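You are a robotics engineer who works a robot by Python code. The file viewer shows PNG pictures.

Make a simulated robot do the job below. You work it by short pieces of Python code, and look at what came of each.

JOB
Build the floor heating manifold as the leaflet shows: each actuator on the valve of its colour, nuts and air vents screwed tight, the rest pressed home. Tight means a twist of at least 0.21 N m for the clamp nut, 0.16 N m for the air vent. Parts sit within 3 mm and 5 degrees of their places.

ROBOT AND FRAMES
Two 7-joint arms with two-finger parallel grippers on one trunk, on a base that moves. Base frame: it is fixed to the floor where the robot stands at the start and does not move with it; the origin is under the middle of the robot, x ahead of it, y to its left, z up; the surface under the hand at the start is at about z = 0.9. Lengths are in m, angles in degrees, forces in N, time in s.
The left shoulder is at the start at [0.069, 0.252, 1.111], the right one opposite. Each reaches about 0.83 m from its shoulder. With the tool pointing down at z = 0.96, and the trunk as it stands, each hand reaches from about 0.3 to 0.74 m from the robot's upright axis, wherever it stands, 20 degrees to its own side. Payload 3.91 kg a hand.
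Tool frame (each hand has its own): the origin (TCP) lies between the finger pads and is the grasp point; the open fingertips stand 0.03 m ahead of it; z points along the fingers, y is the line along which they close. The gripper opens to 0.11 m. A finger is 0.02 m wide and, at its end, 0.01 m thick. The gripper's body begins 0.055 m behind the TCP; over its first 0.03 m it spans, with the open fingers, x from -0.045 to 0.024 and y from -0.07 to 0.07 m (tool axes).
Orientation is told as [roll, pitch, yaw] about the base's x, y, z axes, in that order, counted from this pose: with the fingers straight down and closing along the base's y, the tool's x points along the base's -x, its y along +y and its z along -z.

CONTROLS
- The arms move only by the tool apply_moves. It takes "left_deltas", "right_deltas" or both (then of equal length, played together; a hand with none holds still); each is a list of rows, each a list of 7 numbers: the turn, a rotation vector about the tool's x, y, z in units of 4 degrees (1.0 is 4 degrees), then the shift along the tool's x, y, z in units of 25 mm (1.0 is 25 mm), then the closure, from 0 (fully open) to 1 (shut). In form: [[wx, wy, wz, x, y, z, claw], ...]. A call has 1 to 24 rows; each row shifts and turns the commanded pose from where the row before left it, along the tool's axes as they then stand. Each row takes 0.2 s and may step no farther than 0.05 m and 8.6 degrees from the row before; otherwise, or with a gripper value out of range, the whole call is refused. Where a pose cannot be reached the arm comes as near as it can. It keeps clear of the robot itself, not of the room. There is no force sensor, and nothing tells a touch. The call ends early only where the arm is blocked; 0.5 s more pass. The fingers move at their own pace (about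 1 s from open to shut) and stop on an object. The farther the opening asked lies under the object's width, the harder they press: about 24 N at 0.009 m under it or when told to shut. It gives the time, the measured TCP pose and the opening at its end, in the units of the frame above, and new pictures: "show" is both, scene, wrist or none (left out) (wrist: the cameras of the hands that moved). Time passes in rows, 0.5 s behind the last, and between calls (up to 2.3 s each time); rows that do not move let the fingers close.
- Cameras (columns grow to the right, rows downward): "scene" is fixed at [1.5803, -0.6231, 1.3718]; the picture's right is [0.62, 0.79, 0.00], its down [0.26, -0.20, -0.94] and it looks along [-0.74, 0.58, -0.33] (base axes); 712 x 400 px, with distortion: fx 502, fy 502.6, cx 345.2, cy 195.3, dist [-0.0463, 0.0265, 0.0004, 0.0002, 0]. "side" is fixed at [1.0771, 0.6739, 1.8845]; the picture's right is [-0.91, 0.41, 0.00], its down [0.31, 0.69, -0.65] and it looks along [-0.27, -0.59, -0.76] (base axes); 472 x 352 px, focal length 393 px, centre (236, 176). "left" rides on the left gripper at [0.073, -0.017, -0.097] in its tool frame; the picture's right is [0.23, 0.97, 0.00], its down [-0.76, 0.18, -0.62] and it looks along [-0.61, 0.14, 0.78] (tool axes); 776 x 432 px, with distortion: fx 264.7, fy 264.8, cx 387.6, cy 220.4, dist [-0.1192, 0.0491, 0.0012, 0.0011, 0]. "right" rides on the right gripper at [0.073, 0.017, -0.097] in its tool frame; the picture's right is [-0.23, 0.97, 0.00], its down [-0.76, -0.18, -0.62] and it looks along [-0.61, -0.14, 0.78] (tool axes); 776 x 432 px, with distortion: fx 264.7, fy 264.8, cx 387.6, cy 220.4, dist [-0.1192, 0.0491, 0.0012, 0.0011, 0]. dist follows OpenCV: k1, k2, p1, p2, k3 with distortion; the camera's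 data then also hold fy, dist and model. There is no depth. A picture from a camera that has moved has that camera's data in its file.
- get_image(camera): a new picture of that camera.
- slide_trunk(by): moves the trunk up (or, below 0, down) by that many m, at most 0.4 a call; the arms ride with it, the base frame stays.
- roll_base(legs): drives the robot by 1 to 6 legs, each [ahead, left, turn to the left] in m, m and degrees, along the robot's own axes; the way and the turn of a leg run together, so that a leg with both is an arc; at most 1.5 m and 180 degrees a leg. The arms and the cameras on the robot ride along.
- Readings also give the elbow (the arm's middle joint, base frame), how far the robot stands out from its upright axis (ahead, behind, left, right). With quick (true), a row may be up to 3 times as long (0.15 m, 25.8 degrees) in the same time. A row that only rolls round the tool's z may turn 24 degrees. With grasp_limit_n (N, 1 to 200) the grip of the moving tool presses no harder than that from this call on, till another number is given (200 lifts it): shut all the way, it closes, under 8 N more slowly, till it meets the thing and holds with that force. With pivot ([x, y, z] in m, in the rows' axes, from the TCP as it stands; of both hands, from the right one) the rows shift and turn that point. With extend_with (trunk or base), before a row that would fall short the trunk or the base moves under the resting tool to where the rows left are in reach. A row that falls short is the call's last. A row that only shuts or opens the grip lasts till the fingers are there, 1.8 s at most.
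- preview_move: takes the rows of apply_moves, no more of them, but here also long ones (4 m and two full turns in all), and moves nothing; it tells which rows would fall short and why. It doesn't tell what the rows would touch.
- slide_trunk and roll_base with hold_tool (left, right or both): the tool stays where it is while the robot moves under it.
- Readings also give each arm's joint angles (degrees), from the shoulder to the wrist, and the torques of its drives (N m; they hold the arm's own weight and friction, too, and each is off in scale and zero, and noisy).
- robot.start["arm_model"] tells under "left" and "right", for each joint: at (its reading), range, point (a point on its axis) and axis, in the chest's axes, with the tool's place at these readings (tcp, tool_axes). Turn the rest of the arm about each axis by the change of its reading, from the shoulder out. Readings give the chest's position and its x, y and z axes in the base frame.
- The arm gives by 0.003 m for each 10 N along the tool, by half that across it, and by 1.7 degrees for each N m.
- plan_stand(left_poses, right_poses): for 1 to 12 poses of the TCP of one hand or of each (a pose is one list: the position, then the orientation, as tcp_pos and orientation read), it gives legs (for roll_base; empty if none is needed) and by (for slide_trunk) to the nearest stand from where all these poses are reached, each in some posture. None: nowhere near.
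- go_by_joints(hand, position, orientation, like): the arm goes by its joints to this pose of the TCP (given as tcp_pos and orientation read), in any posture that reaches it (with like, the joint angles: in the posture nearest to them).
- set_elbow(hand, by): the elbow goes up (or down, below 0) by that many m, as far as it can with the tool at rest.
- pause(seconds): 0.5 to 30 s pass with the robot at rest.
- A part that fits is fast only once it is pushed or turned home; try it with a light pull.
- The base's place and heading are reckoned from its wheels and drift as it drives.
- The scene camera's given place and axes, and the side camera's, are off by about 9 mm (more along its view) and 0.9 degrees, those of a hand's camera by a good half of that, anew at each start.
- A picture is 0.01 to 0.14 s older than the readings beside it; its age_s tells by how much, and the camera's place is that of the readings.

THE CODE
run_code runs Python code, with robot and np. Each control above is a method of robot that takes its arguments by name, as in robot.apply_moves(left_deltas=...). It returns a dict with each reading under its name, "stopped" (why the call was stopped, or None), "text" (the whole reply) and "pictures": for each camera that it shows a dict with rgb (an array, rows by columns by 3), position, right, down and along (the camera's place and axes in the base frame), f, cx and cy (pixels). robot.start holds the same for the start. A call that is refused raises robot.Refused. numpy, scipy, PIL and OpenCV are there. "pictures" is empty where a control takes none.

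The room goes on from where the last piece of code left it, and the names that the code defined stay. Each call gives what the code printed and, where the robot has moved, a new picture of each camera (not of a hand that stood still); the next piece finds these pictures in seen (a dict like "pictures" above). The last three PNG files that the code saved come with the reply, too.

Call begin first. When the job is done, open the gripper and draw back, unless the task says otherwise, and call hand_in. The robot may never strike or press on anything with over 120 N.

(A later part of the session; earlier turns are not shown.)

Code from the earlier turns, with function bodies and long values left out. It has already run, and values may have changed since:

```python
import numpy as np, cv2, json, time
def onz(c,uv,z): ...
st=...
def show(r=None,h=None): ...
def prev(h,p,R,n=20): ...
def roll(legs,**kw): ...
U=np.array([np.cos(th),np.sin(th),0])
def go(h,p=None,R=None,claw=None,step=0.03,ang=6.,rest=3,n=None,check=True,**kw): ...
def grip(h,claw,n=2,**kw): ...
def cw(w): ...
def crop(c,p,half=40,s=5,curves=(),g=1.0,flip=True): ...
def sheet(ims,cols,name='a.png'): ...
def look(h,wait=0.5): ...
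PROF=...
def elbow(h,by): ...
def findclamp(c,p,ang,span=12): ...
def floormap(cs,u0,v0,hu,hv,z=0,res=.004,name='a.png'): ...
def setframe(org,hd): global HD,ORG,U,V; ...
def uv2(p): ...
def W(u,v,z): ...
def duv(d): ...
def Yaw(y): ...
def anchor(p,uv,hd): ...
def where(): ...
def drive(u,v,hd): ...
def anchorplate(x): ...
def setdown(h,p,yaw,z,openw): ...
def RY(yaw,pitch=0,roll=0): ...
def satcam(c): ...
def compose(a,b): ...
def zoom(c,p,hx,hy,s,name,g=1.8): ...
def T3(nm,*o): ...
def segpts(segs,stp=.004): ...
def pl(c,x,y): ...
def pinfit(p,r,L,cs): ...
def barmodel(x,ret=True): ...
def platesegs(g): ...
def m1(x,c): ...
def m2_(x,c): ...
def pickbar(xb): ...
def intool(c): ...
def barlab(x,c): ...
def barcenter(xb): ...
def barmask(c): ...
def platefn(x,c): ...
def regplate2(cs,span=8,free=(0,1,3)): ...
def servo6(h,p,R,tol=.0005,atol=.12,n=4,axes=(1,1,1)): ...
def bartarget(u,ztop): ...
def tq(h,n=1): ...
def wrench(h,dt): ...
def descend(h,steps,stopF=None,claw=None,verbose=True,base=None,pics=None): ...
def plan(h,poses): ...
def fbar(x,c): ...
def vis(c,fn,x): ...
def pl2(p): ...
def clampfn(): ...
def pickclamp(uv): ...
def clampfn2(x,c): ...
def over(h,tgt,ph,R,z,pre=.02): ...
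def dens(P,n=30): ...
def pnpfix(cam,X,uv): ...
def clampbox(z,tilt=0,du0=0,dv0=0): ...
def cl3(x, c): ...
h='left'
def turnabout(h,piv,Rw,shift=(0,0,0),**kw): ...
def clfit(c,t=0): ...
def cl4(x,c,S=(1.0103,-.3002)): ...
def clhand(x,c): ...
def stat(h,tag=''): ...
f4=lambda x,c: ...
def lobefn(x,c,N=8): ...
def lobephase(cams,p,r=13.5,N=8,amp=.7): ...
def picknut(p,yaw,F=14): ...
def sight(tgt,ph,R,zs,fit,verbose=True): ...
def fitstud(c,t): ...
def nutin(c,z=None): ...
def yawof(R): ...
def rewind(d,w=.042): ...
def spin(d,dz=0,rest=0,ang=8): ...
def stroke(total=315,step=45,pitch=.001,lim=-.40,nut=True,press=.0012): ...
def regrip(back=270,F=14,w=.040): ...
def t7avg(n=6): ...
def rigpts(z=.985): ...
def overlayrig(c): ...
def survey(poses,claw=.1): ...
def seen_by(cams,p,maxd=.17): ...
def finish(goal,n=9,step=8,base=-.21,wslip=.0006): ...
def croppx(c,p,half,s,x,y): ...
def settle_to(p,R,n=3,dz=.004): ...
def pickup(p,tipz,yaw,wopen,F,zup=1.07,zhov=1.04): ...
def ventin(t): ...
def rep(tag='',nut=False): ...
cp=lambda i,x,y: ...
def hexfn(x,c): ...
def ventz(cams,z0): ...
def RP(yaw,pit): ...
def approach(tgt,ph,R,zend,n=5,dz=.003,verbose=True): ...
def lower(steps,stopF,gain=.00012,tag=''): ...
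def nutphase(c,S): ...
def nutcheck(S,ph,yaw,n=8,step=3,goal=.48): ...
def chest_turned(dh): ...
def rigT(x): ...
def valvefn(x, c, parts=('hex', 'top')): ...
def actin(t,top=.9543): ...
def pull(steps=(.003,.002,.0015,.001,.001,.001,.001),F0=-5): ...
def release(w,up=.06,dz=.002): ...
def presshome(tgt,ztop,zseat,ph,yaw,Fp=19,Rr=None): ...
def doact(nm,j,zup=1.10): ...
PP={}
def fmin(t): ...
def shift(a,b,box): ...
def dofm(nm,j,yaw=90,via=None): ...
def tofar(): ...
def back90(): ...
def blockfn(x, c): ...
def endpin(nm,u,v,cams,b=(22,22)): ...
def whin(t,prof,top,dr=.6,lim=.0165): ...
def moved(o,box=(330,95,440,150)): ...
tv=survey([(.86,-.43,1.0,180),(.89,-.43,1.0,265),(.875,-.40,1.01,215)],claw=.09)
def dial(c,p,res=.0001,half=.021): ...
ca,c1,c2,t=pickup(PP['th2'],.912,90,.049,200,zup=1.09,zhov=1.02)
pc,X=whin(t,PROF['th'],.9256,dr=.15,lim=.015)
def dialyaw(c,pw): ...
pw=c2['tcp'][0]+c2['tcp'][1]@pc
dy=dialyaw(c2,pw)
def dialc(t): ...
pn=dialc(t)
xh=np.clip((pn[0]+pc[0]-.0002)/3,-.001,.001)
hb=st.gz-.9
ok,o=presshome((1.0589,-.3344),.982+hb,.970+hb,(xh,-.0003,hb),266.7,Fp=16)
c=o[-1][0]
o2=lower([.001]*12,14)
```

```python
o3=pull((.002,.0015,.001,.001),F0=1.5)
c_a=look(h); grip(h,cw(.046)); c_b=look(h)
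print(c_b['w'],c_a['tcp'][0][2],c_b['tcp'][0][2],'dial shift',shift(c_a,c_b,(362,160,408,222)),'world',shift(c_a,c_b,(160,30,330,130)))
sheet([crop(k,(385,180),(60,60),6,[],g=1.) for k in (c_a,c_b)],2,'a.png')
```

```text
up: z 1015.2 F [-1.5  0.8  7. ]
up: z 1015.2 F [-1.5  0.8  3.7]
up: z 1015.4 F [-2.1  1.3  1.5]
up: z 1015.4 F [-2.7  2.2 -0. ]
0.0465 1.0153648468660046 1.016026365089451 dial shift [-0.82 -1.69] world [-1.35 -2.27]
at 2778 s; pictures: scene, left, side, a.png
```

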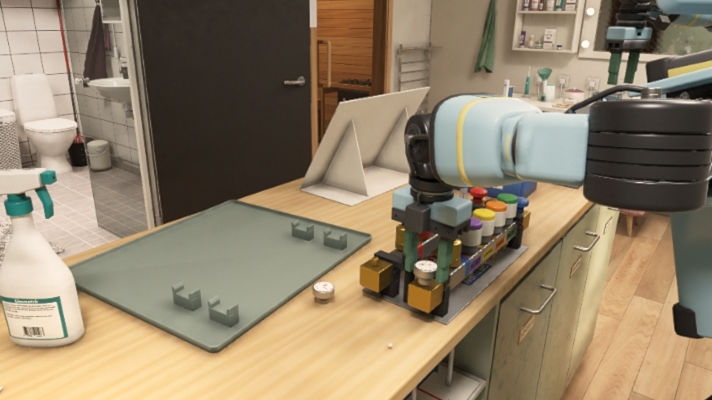

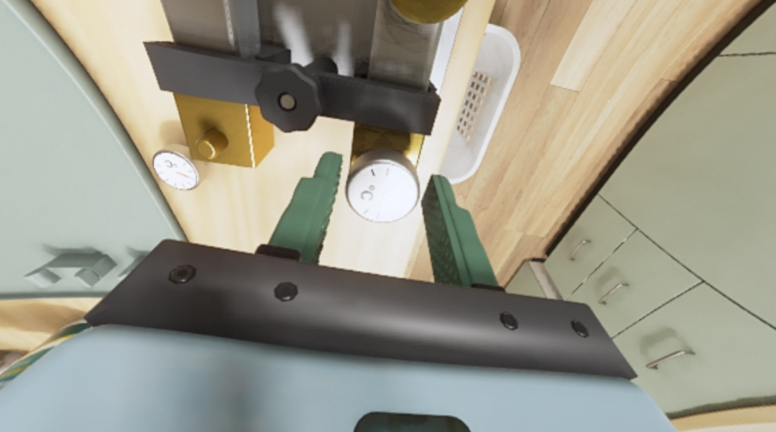

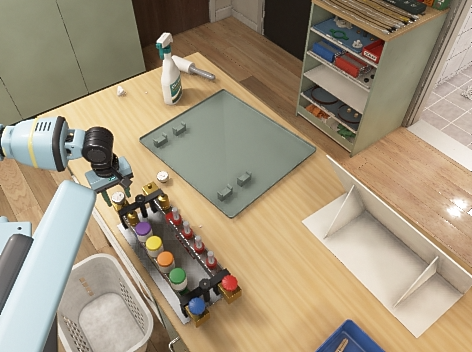

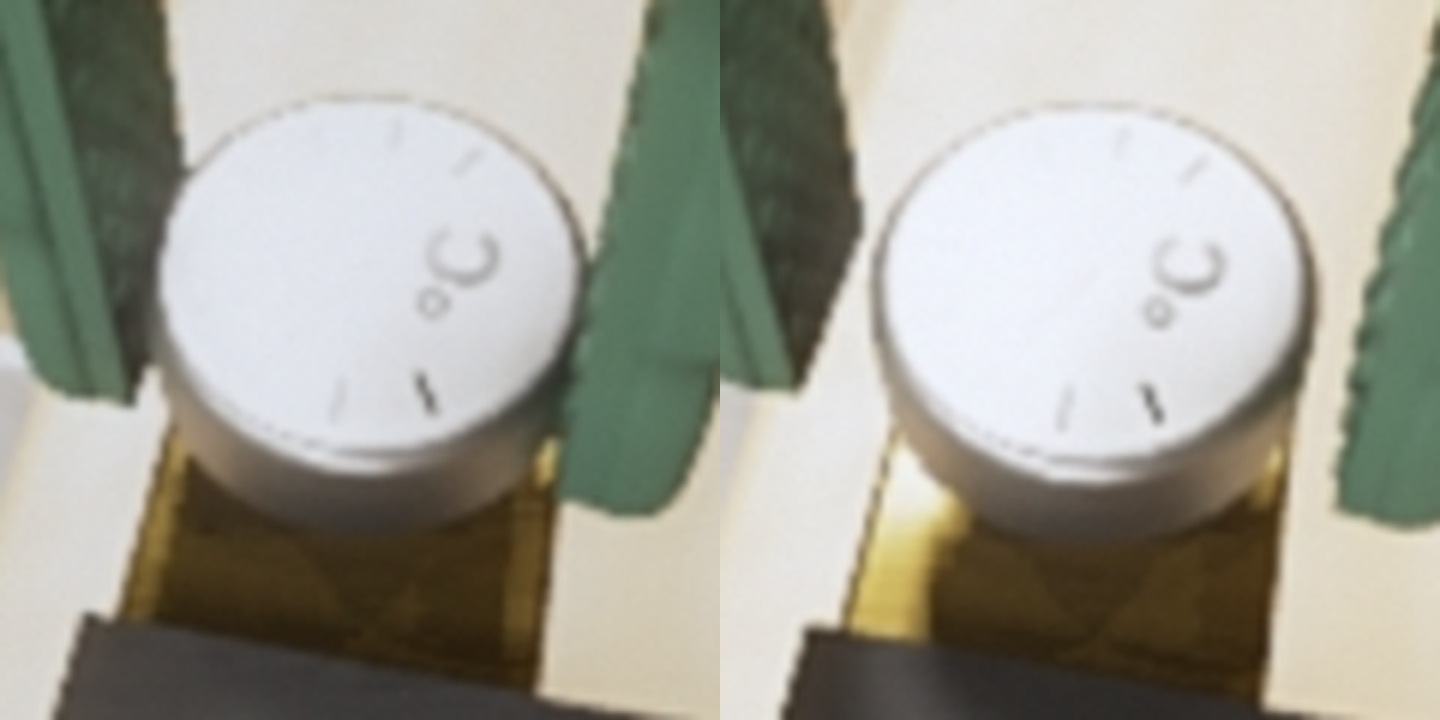

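```python
go(h,st.cmd[h][0]-[0,0,.0015]-U*.0003,check=False,rest=1); t00=tq(h,3); grip(h,1.0,n=3); st.t0=t00; c0=look(h); print(c0['tcp'][0][2])
o4=lower([.0015,.0015]+[.001]*12,25)
for c,F in o4: print(round(F[2],1),'dial',shift(c0,c,(362,160,408,222)),'clamp',shift(c0,c,(300,70,440,140)))
sheet([crop(k,(385,180),(60,60),6,[],g=1.) for k in (c0,o4[-1][0])],2,'a.png')
```

```text
1.0141840431878406
z 1014.1 uv [  49.5 -199.6] F [-1.9 -1.8  3.1] t7 -0.16 w 0.0364
z 1014.2 uv [  49.3 -199.5] F [ 0.1 -0.7  7.9] t7 -0.23 w 0.0364
z 1014.0 uv [  49.2 -199.8] F [ 0.4 -0.7 10.6] t7 -0.23 w 0.0364
z 1014.0 uv [  49.2 -199.8] F [-0.1 -1.   9.3] t7 -0.17 w 0.0364
z 1014.1 uv [  48.4 -199.7] F [ 2.8 -1.7 11.6] t7 -0.11 w 0.0364
z 1011.8 uv [  48.6 -200. ] F [ 0.1 -0.9  9.5] t7 -0.15 w 0.0364
z 1009.7 uv [  48.6 -199.7] F [ 0.9 -2.3  9.2] t7 -0.21 w 0.0364
z 1009.5 uv [  48.5 -200.1] F [ 0.3 -0.7 11.4] t7 -0.20 w 0.0364
z 1009.4 uv [  48.4 -200. ] F [ 0.5 -0.8 15.5] t7 -0.18 w 0.0364
z 1009.3 uv [  48.5 -200.1] F [ 0.5 -1.  16.6] t7 -0.19 w 0.0364
z 1009.3 uv [  48.4 -200. ] F [ 1.  -1.2 19.3] t7 -0.22 w 0.0364
z 1009.6 uv [  48.7 -199.6] F [-0.4 -0.2 20.9] t7 -0.15 w 0.0364
z 1009.7 uv [  49.1 -199.6] F [-1.7 -1.8 22.8] t7 -0.14 w 0.0364
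z 1009.6 uv [  49.1 -199.7] F [ 0.4 -0.4 23.5] t7 -0.23 w 0.0364
3.1 dial [-0.   -0.01] clamp [0.02 0.02]
7.9 dial [ 0.03 -0.01] clamp [0.01 0.05]
10.6 dial [ 0.02 -0.03] clamp [0.04 0.04]
9.3 dial [-0.32 -0.37] clamp [0.02 0.6 ]
11.6 dial [ 0.03 -0.04] clamp [0.04 0.22]
9.5 dial [-0.42 -0.65] clamp [0.1  1.92]
9.2 dial [-0.27 -0.4 ] clamp [0.14 2.92]
11.4 dial [-0.02 -0.11] clamp [0.14 2.29]
15.5 dial [-0.04 -0.11] clamp [0.16 2.3 ]
16.6 dial [-0.33 -0.55] clamp [0.14 2.92]
19.3 dial [-0.08 -0.03] clamp [0.17 2.25]
20.9 dial [-0.2   0.14] clamp [0.29 2.17]
22.8 dial [-0.49  0.02] clamp [0.56 2.23]
23.5 dial [-0.51 -0.04] clamp [0.56 2.27]
at 2795 s; pictures: scene, left, side, a.png
```

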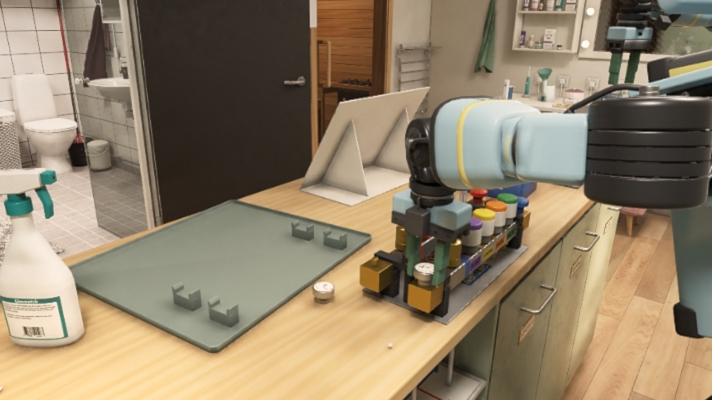

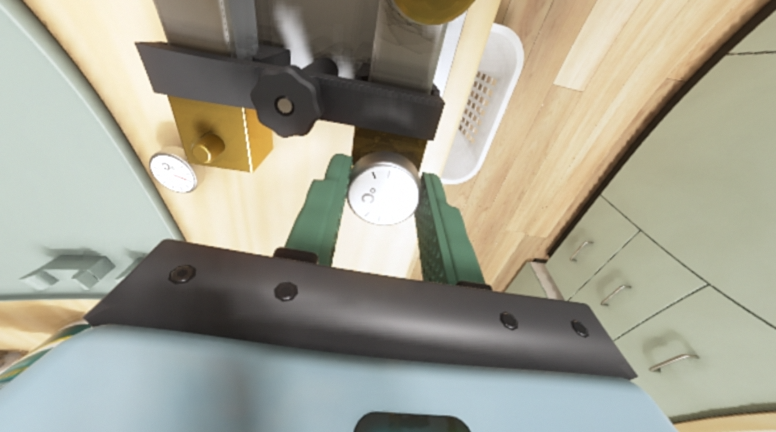

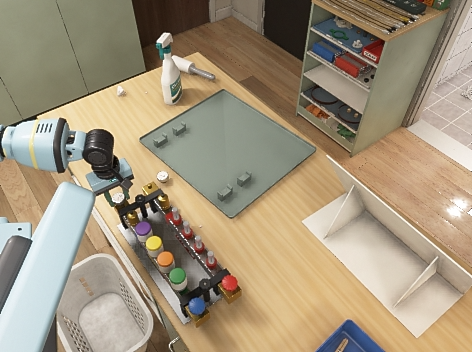

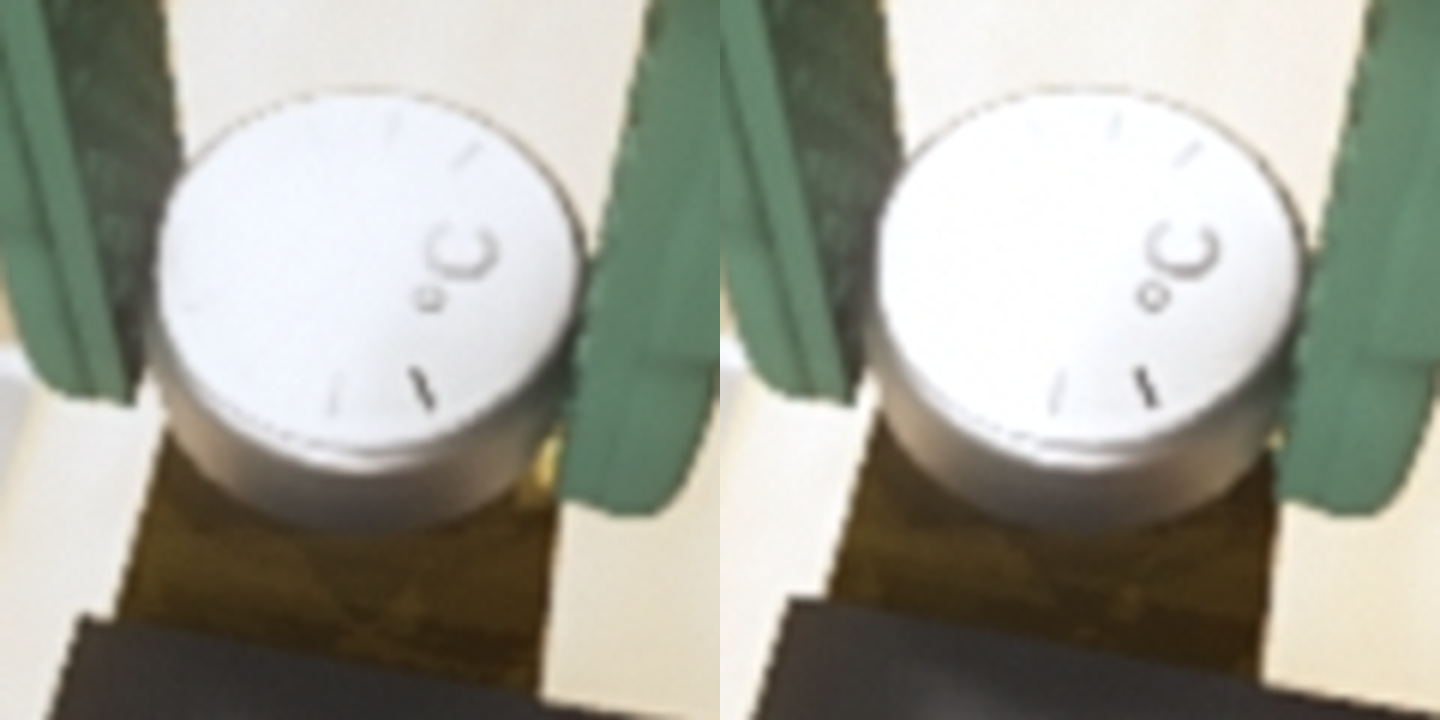

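```python
o5=pull((.003,.002,.0015,.001,.001,.001,.001,.001),F0=-3.5)
release(.051,.075,dz=.0015)
go(h,W(.97,-.39,1.09),RY(180),claw=cw(.05),rest=0,ang=8); go(h,W(.894,-.39,1.07),RY(100),rest=0,ang=8)
ca,c1,c2,t=pickup(PP['th1'],.912,100,.049,200,zup=1.09,zhov=1.02); pc,X=whin(t,PROF['th'],.9256,dr=.15,lim=.015)
pw=c2['tcp'][0]+c2['tcp'][1]@pc; dy=dialyaw(c2,pw); print('held',dy,yawof(c2['tcp'][1]))
sheet([crop(k,(385,190),(65,65),5,X,g=1.) for k in (intool(c1),t)],2,'a.png')
```

```text
up: z 1009.6 F [-0.7  0.1 16.9]
up: z 1009.7 F [-1.1  0.5  9.9]
up: z 1009.2 F [-0.1 -1.   7.5]
up: z 1009.3 F [-0.5 -0.8  5.6]
up: z 1009.1 F [ 0.6 -1.8  4. ]
up: z 1009.1 F [-0.6 -0.3  1.6]
up: z 1009.1 F [-0.9 -0.2 -2.4]
up: z 1008.9 F [-0.3  0.7 -8. ]
settled: err [0.2 0.2 0.4] est [-0.1  0.3  0.1] rot [0.31 0.04 0.06] [75.4, 86.0, -69.8, 80.4, 90.1, -78.0, -66.7]
w 0.0362 0.0362 gz 0.942201367240569
in hand [-1.0495 -0.899  16.6014  0.222 ] (26, 0.28)
held -77.29820998004541 100.05754311777719
at 2823 s; pictures: scene, left, side, a.png
```

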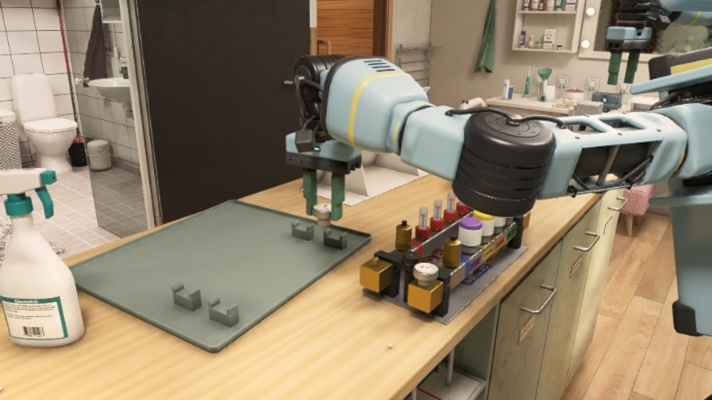

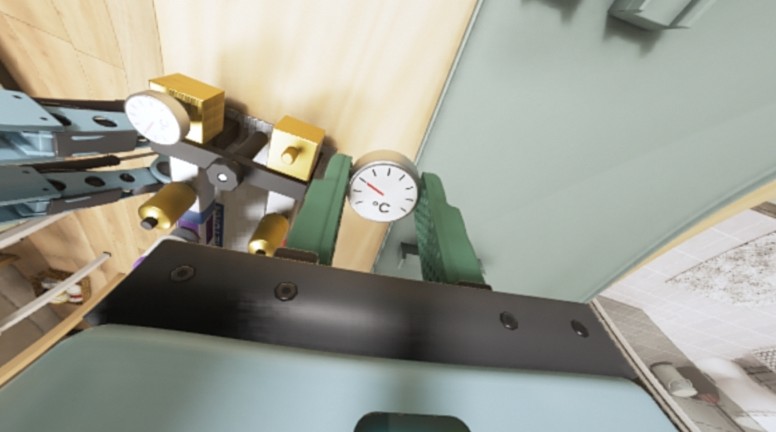

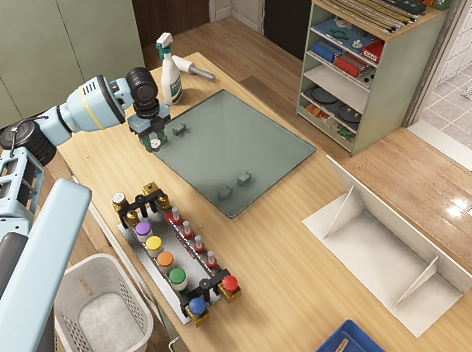

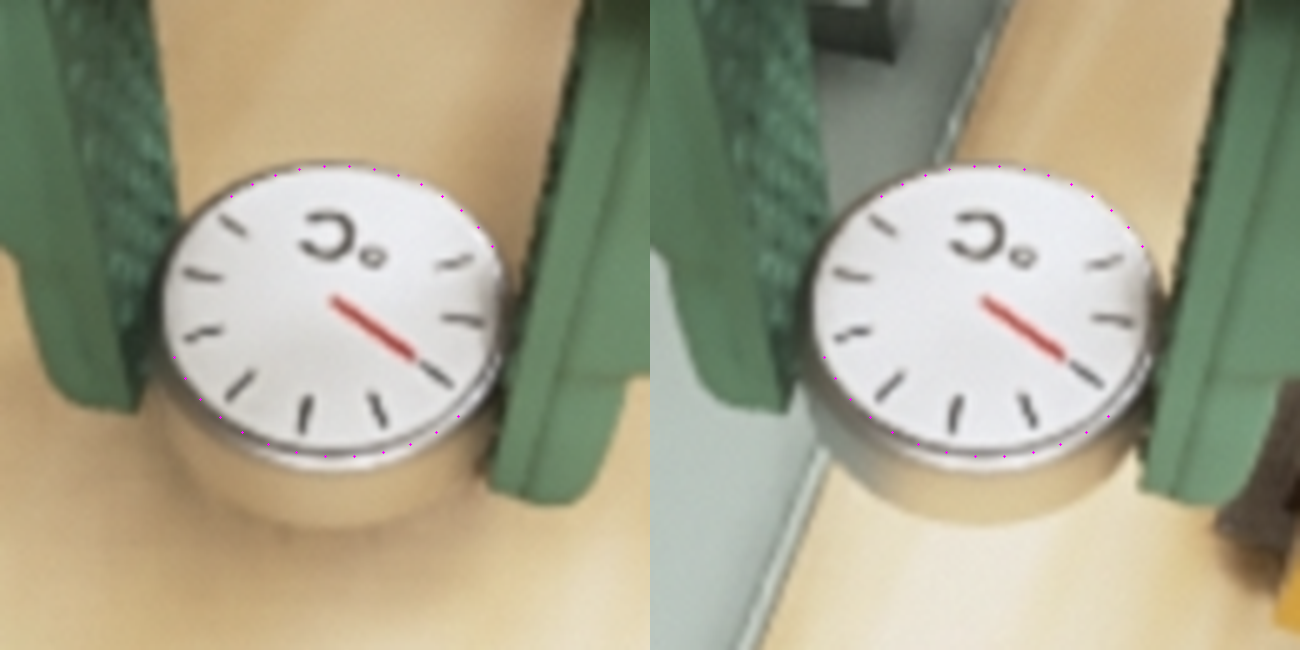

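```python
hb=st.gz-.9; ph=(-.0003,-.0003,hb)
go(h,W(.93,-.38,1.09),RY(177.3),rest=0,ang=8); go(h,W(.9617,-.3341,1.07),rest=0)
c=approach(W(.9617,-.3341,.982),ph,RY(177.3),.982+hb+.003)
o=lower([.0015]*5,6); print('--')
if o[-1][0]['tcp'][0][2]<.982+hb-.0015: o+=lower([.0012]*22,21)
c=o[-1][0]; print('bottom',c['tcp'][0][2]-hb)
sheet([crop(k[0],(385,180),(75,75),4,[],g=1.) for k in (o[0],o[-1])],2,'a.png')
```

```text
approach errs [1.3 2.2] [0.2 0.1] [0.  1.2] [-0.4 -0.2] [-0.4 -0.7] [-0.3 -1.9] rot [ 0.17 -0.11 -0.23] [76.7, 98.4, -60.8, 105.6, 93.9, -86.8, 24.6]
z 1027.3 uv [ -47.8 -198.7] F [-0.2  0.2  0.3] t7 -0.20 w 0.0362
z 1025.7 uv [ -47.7 -198.9] F [0.4 0.1 0.3] t7 -0.18 w 0.0362
z 1024.0 uv [ -48.2 -199. ] F [-0.8  0.1  1.1] t7 -0.16 w 0.0362
z 1022.5 uv [ -48.6 -199.1] F [-3.2 -1.9  0.9] t7 -0.16 w 0.0362
z 1022.2 uv [ -49.1 -199.6] F [-2.1  1.6  2.2] t7 -0.28 w 0.0362
--
z 1021.1 uv [ -48.3 -199.9] F [-2.2  1.   2.6] t7 -0.21 w 0.0362
z 1018.6 uv [ -48.7 -199.4] F [-0.9  0.1  3.3] t7 -0.18 w 0.0362
z 1019.4 uv [ -48.4 -199.1] F [-0.1 -1.   3.5] t7 -0.16 w 0.0362
z 1019.1 uv [ -48.4 -199.3] F [-0.7 -0.4  4.8] t7 -0.20 w 0.0362
z 1018.8 uv [ -48.3 -199.1] F [-0.9 -0.1  6.2] t7 -0.18 w 0.0362
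z 1017.9 uv [ -48.3 -199.2] F [-0.6  0.   6.9] t7 -0.20 w 0.0362
z 1017.5 uv [ -48.3 -199.2] F [-0.8 -0.1  8.3] t7 -0.16 w 0.0362
z 1016.6 uv [ -48.  -198.7] F [-0.7 -0.1  9.3] t7 -0.22 w 0.0362
z 1016.7 uv [ -48.2 -198.6] F [-0.8 -0.5 11.3] t7 -0.16 w 0.0362
z 1013.7 uv [ -48.1 -199.3] F [-0.9 -0.2 10.4] t7 -0.22 w 0.0362
z 1013.7 uv [ -48.1 -199.4] F [-1.4 -0.3  9.4] t7 -0.20 w 0.0362
z 1012.4 uv [ -48.  -199.1] F [-0.6 -0.5 13.5] t7 -0.18 w 0.0362
z 1012.4 uv [ -48.  -199.1] F [-0.6 -0.4 14.2] t7 -0.15 w 0.0362
z 1012.4 uv [ -48.  -199.2] F [ 0.1 -0.4 19.1] t7 -0.27 w 0.0362
z 1012.7 uv [ -48.4 -199.2] F [ 0.1 -0.9 20.1] t7 -0.17 w 0.0362
z 1012.5 uv [ -48.4 -199.3] F [ 0.2 -0.7 21.7] t7 -0.17 w 0.0362
bottom 0.9702757166668379
at 2855 s; pictures: scene, left, side, a.png
```

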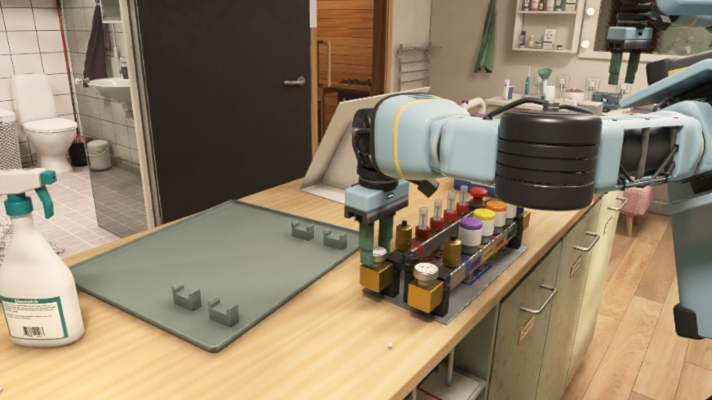

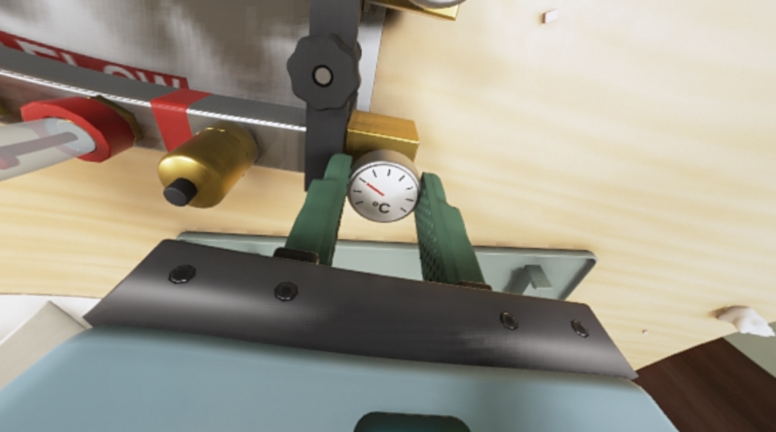

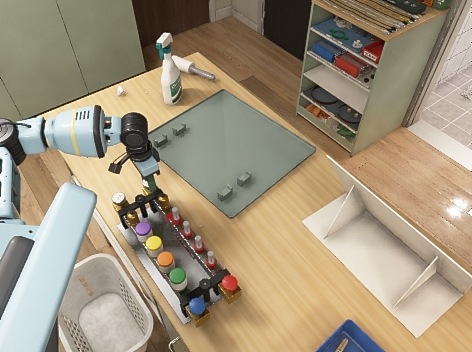

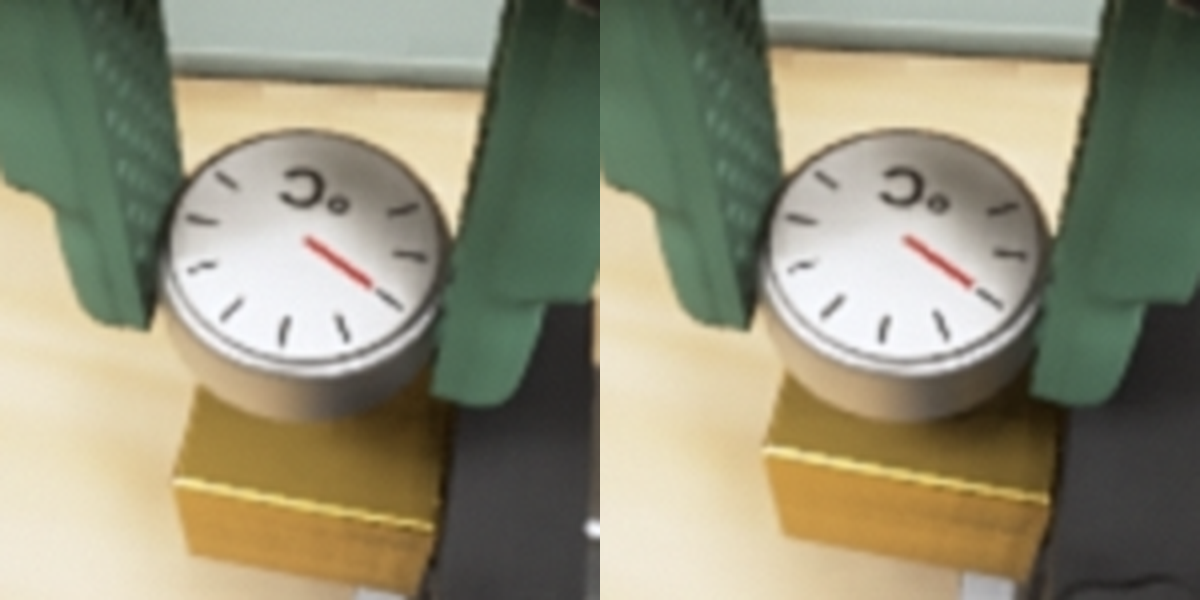

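```python
o5=pull((.003,.002,.0015,.001,.001,.001,.001,.001,.001),F0=-3)
release(.051,.085,dz=.001)
go(h,W(1.0,-.42,1.11),RY(130),claw=cw(.1),rest=0,ang=8)
for yaw,pit,p in((90,45,(1.01,-.43,.975)),(30,45,(.88,-.36,.975)),(0,45,(.87,-.25,.975)),(0,45,(.87,-.10,.975))):
    R=RP(yaw,pit); print(yaw,duv(W(*p)+R@np.array([.073,-.017,-.097])-W(0,0,0)),prev(h,W(*p),R)[:220])
```

```text
up: z 1012.6 F [ 0.8  0.6 14.3]
up: z 1012.5 F [-1.7  1.1 10.7]
up: z 1012.4 F [-3.   1.3  6.5]
up: z 1012.5 F [-2.9  1.6  4.1]
up: z 1012.6 F [-2.8  1.7  4.9]
up: z 1012.5 F [-3.4  1.7  1.8]
up: z 1012.6 F [-1.3  0.7 -0. ]
up: z 1012.6 F [-0.3  0.3 -3.3]
90 [ 1.027  -0.5502  0.992 ] every row is in reach
30 [ 0.7844 -0.4348  0.992 ] left hand would fall short: row 19, 20 (row 19: joint 3, 6 at its end (1 is at the shoulder); short by 0.008 m and 4.0 degrees; no clear posture reaches the last pose from here; it does with the base 0.1 m ahead and 0.0 
0 [ 0.7498 -0.267   0.992 ] every row is in reach
0 [ 0.7498 -0.117   0.992 ] every row is in reach
at 2867 s; pictures: scene, left, side
```

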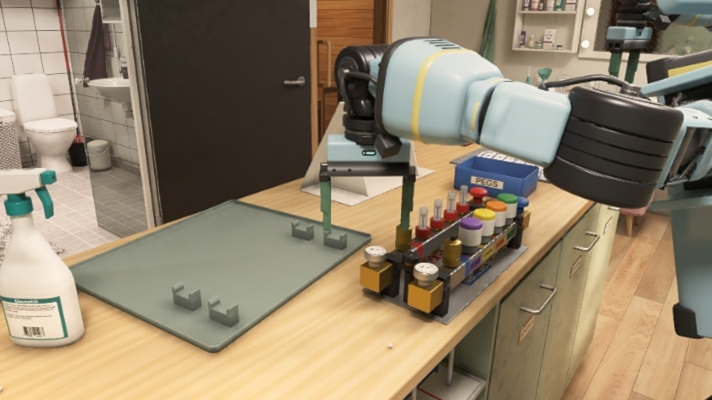

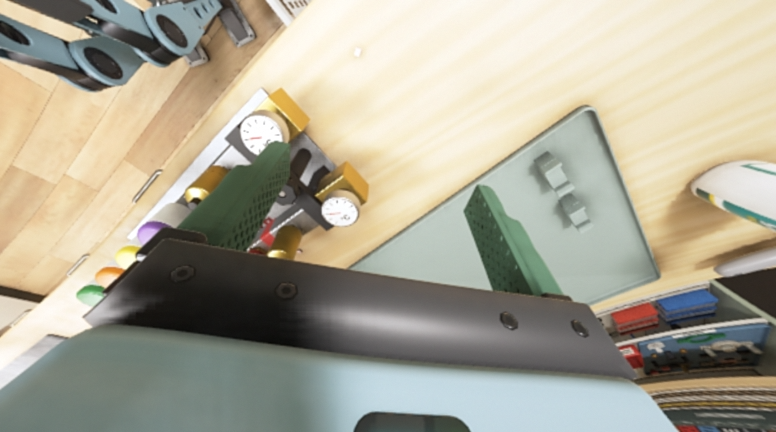

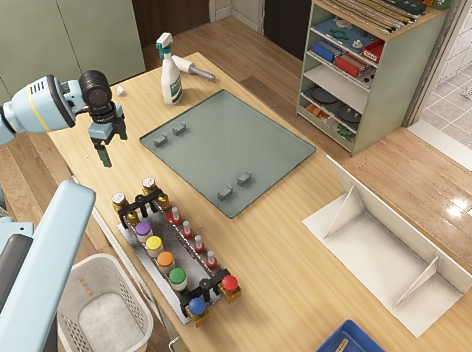

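```python
go(h,W(1.01,-.44,1.08),RP(90,45),rest=0,ang=7); go(h,W(1.0,-.42,.972),step=.015); lv1=look(h); print(lv1['q'],uv2(st.r['left_elbow']),st.r['left_elbow'][2])
sheet([crop(lv1,W(1.01,-.33,.98),(130,70),6,[],g=1.2)],1,'a.png')
```

```text
[94.2, 102.4, -99.7, 72.7, 144.6, -83.5, -114.1] [ 1.2765 -0.4591] 1.2122
at 2871 s; pictures: scene, left, side, a.png
```

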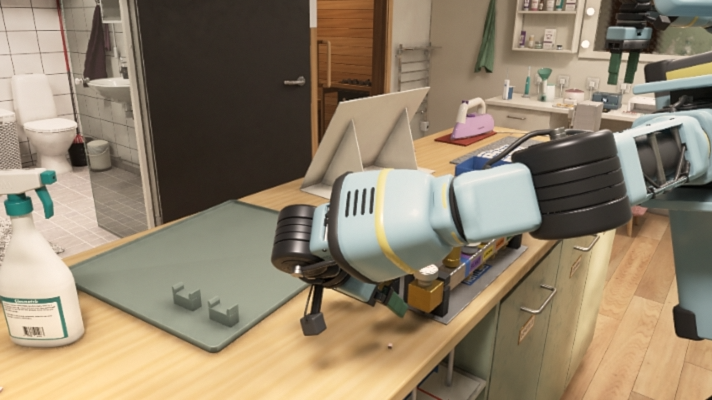

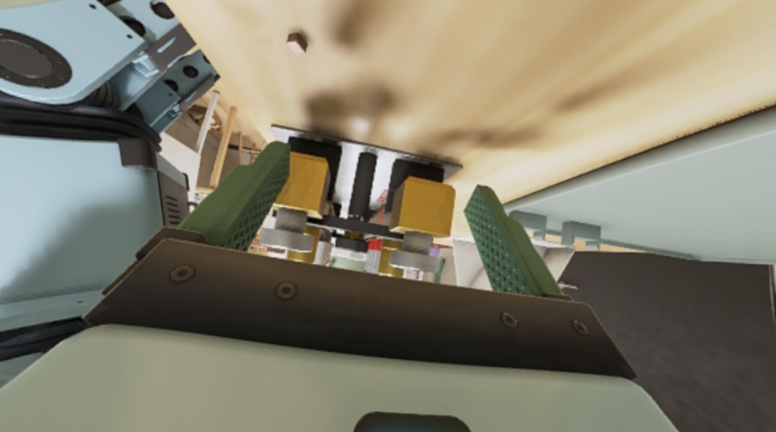

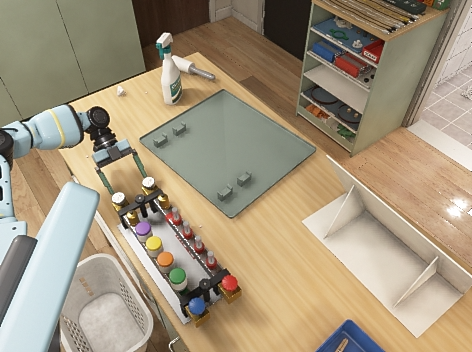

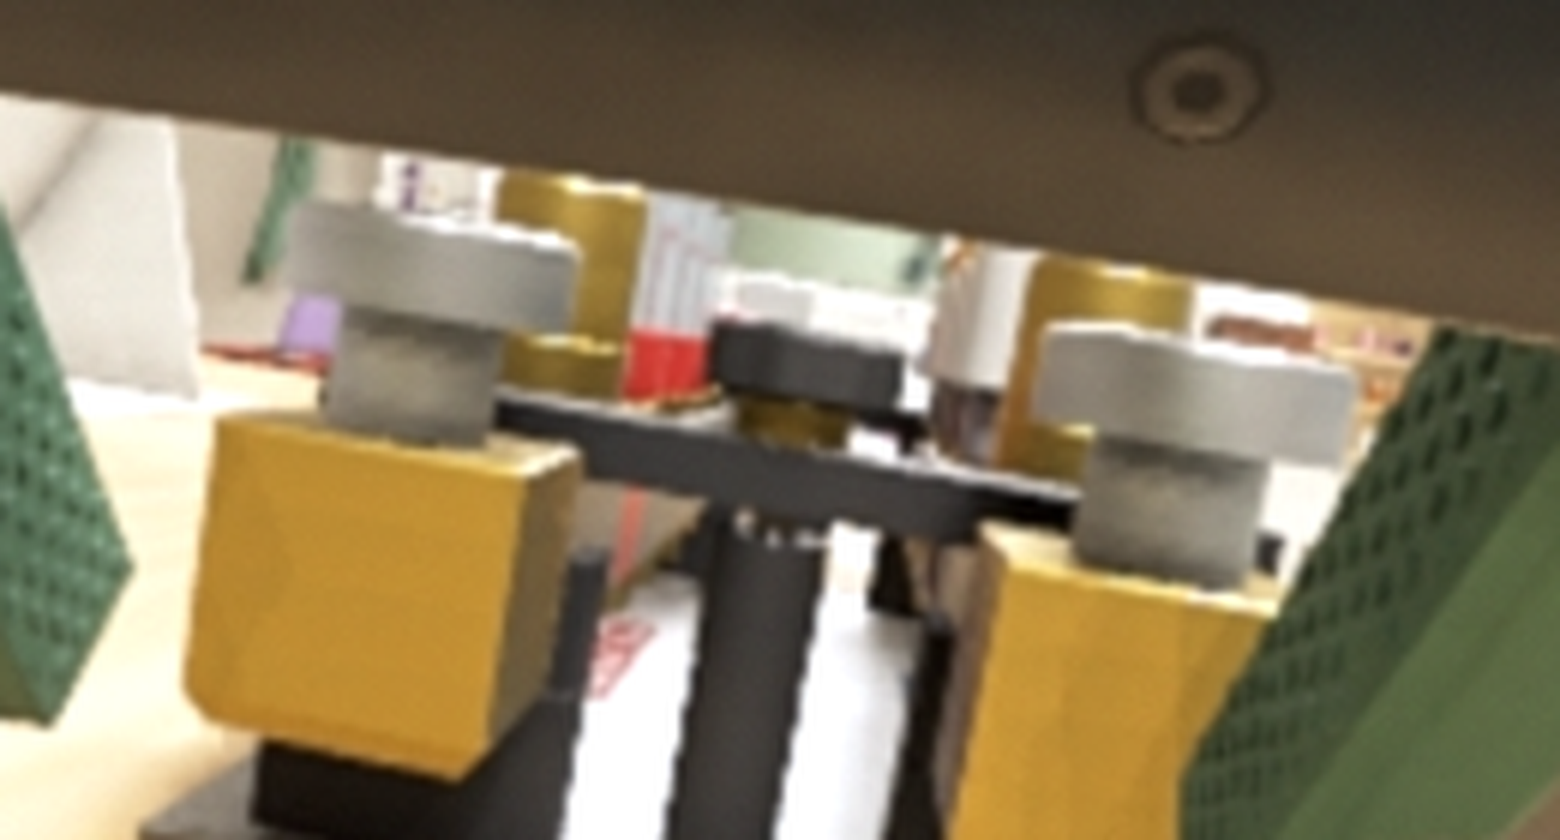

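```python
go(h,W(1.01,-.44,1.09),step=.02,rest=0); go(h,W(1.0,-.36,1.13),RY(140),rest=0,ang=7); go(h,W(.98,-.15,1.15),RY(180),rest=1,ang=7)
roll([[0,0,20.]]); print(where()); show()
for hh,L in(('left',((150,45,(1.142,-.23,.972)),(140,45,(1.142,-.20,.972)),(160,45,(1.142,-.2,.972)))),('right',((220,45,(1.142,.04,.972)),(230,45,(1.142,.06,.972)),(270,45,(1.01,.15,.972))))):
    for yaw,pit,p in L: print(hh,yaw,p,prev(hh,W(*p),RP(yaw,pit))[:260])
```

```text
[   1.4673    0.0924 -179.2055]
left pos [1.2315, -0.0176, 1.1484] ori [0.1, 0.1, -140.8] w 0.1002 q [98.4, 72.2, -54.0, 116.6, 99.7, -115.2, 64.6] elb [1.4872, -0.1067, 1.2042]
right pos [0.9913, 0.5337, 1.2504] ori [0.0, -0.2, -160.8] w 0.0598 q [141.2, 44.6, -91.6, 104.0, 118.3, -104.7, 63.8] elb [1.0525, 0.8208, 1.3494]
base [1.4558, 0.4743, -160.1] trunk [-0.464, 0.05] chest [1.4355, 0.4671, 1.2142] out [0.465, 0.28, 0.636, 0.531]
left 150 (1.142, -0.23, 0.972) left hand would fall short: row 13, 14, 15, 16, 17, 18, 19, 20 (row 13: joint 4 at its end (1 is at the shoulder); short by 0.004 m and 1.0 degrees; the last pose is in reach with the trunk moved by 0.05 m; with extend_with the robot looks for a place from whi
left 140 (1.142, -0.2, 0.972) left hand would fall short: row 14, 15, 16, 17, 18, 20 (row 14: joint 4 at its end (1 is at the shoulder); short by 0.012 m and 4.0 degrees; the last pose is in reach with the trunk moved by 0.05 m; with extend_with the robot looks for a place from which the r
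left 160 (1.142, -0.2, 0.972) left hand would fall short: row 11, 12, 13, 14, 15, 16, 17, 18, 19, 20 (row 11: joint 4 at its end (1 is at the shoulder); short by 0.003 m and 1.0 degrees; the last pose is in reach with the trunk moved by 0.05 m; with extend_with the robot looks for a place 
right 220 (1.142, 0.04, 0.972) every row is in reach
right 230 (1.142, 0.06, 0.972) every row is in reach
right 270 (1.01, 0.15, 0.972) every row is in reach
at 2880 s; pictures: scene, right, left, side
```

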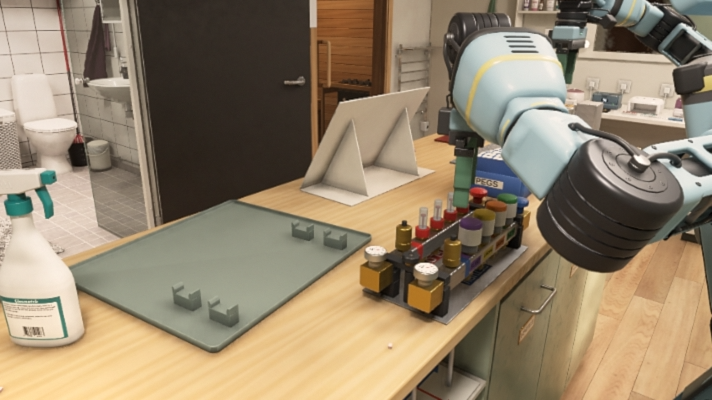

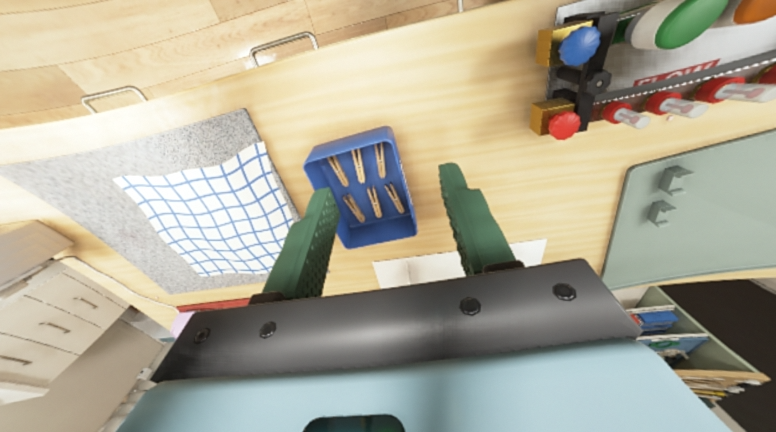

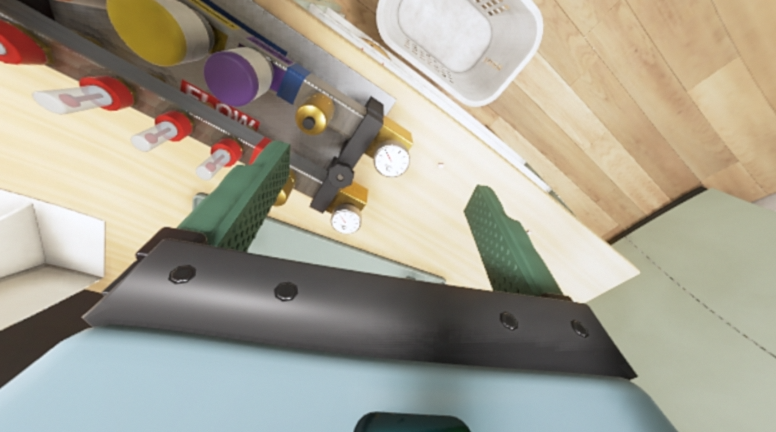

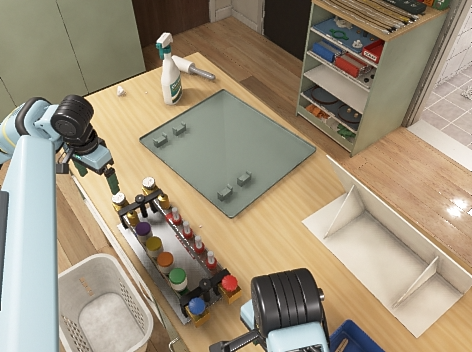

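```python
r_='right'
go(r_,W(1.14,.14,1.12),RP(215,30),claw=cw(.10),rest=0,ang=7); go(r_,W(1.158,.10,1.06),RP(220,45),rest=0,ang=7)
rv_=[]
for v in(.10,.02,-.05):
    try:
        go(r_,W(1.158,v,.972),RP(220,45),step=.015); rv_.append(look(r_)); print(v,rv_[-1]['q'],np.round(uv2(st.r['right_elbow']),2),st.r['right_elbow'][2])
    except RuntimeError as e: print(v,str(e)[:200]); break
sheet([crop(c,(390,215),(150,55),5,[],g=1.3) for c in rv_],1,'a.png')
```

```text
Traceback (most recent call last):
  File "code195", line 2, in <module>
    go(r_,W(1.14,.14,1.12),RP(215,30),claw=cw(.10),rest=0,ang=7); go(r_,W(1.158,.10,1.06),RP(220,45),rest=0,ang=7)
                                                                  ~~^^^^^^^^^^^^^^^^^^^^^^^^^^^^^^^^^^^^^^^^^^^^^^
RuntimeError: right hand would fall short: row 1, 2, 3 (row 1: joint 4 at its end (1 is at the shoulder); short by 0.011 m and 2.0 degrees; the last pose is in reach with the trunk moved by 0.05 m; with extend_with the robot looks for a place from which the rows are in reach)
at 2882 s; pictures: scene, right, side
```

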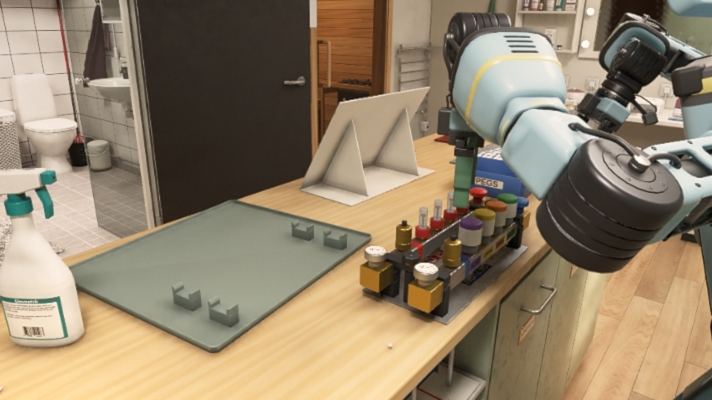

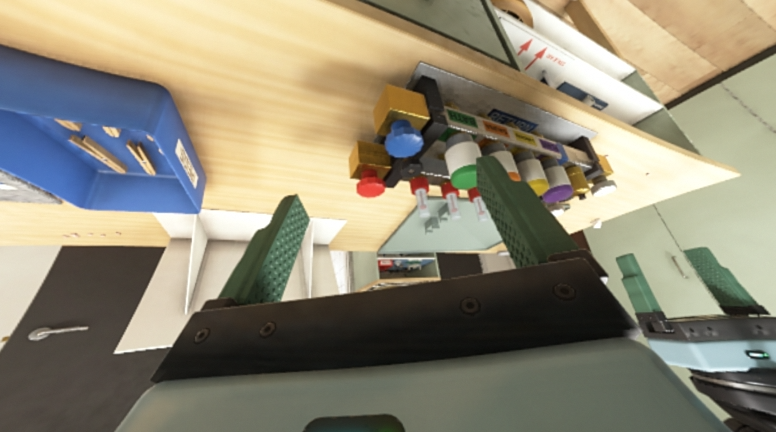

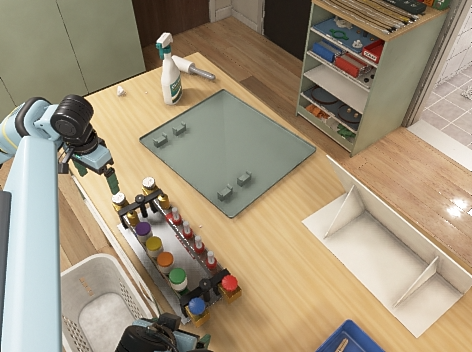

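```python
rv_=[]
try:
    go(r_,W(1.15,0,1.10),RP(222,30),rest=0,ang=7); go(r_,W(1.157,-.02,1.04),RP(222,45),rest=0,ang=7)
    for v in(-.02,-.08,.04):
        go(r_,W(1.157,v,.972),RP(222,45),step=.015); rv_.append(look(r_)); print(v,rv_[-1]['q'],np.round(uv2(st.r['right_elbow']),2),st.r['right_elbow'][2])
except RuntimeError as e: print(str(e)[:300])
if rv_: sheet([crop(c,(390,210),(150,55),5,[],g=1.3) for c in rv_],1,'a.png')
```

```text
-0.02 [113.6, -1.7, -113.6, 127.9, 32.0, -74.6, 105.8] [1.09 0.3 ] 1.2263
-0.08 [112.5, -10.7, -111.2, 116.6, 36.1, -72.9, 103.5] [1.1  0.25] 1.2199
0.04 [115.6, 7.4, -118.0, 137.6, 27.0, -74.4, 107.6] [1.09 0.35] 1.2343
at 2891 s; pictures: scene, right, side, a.png
```

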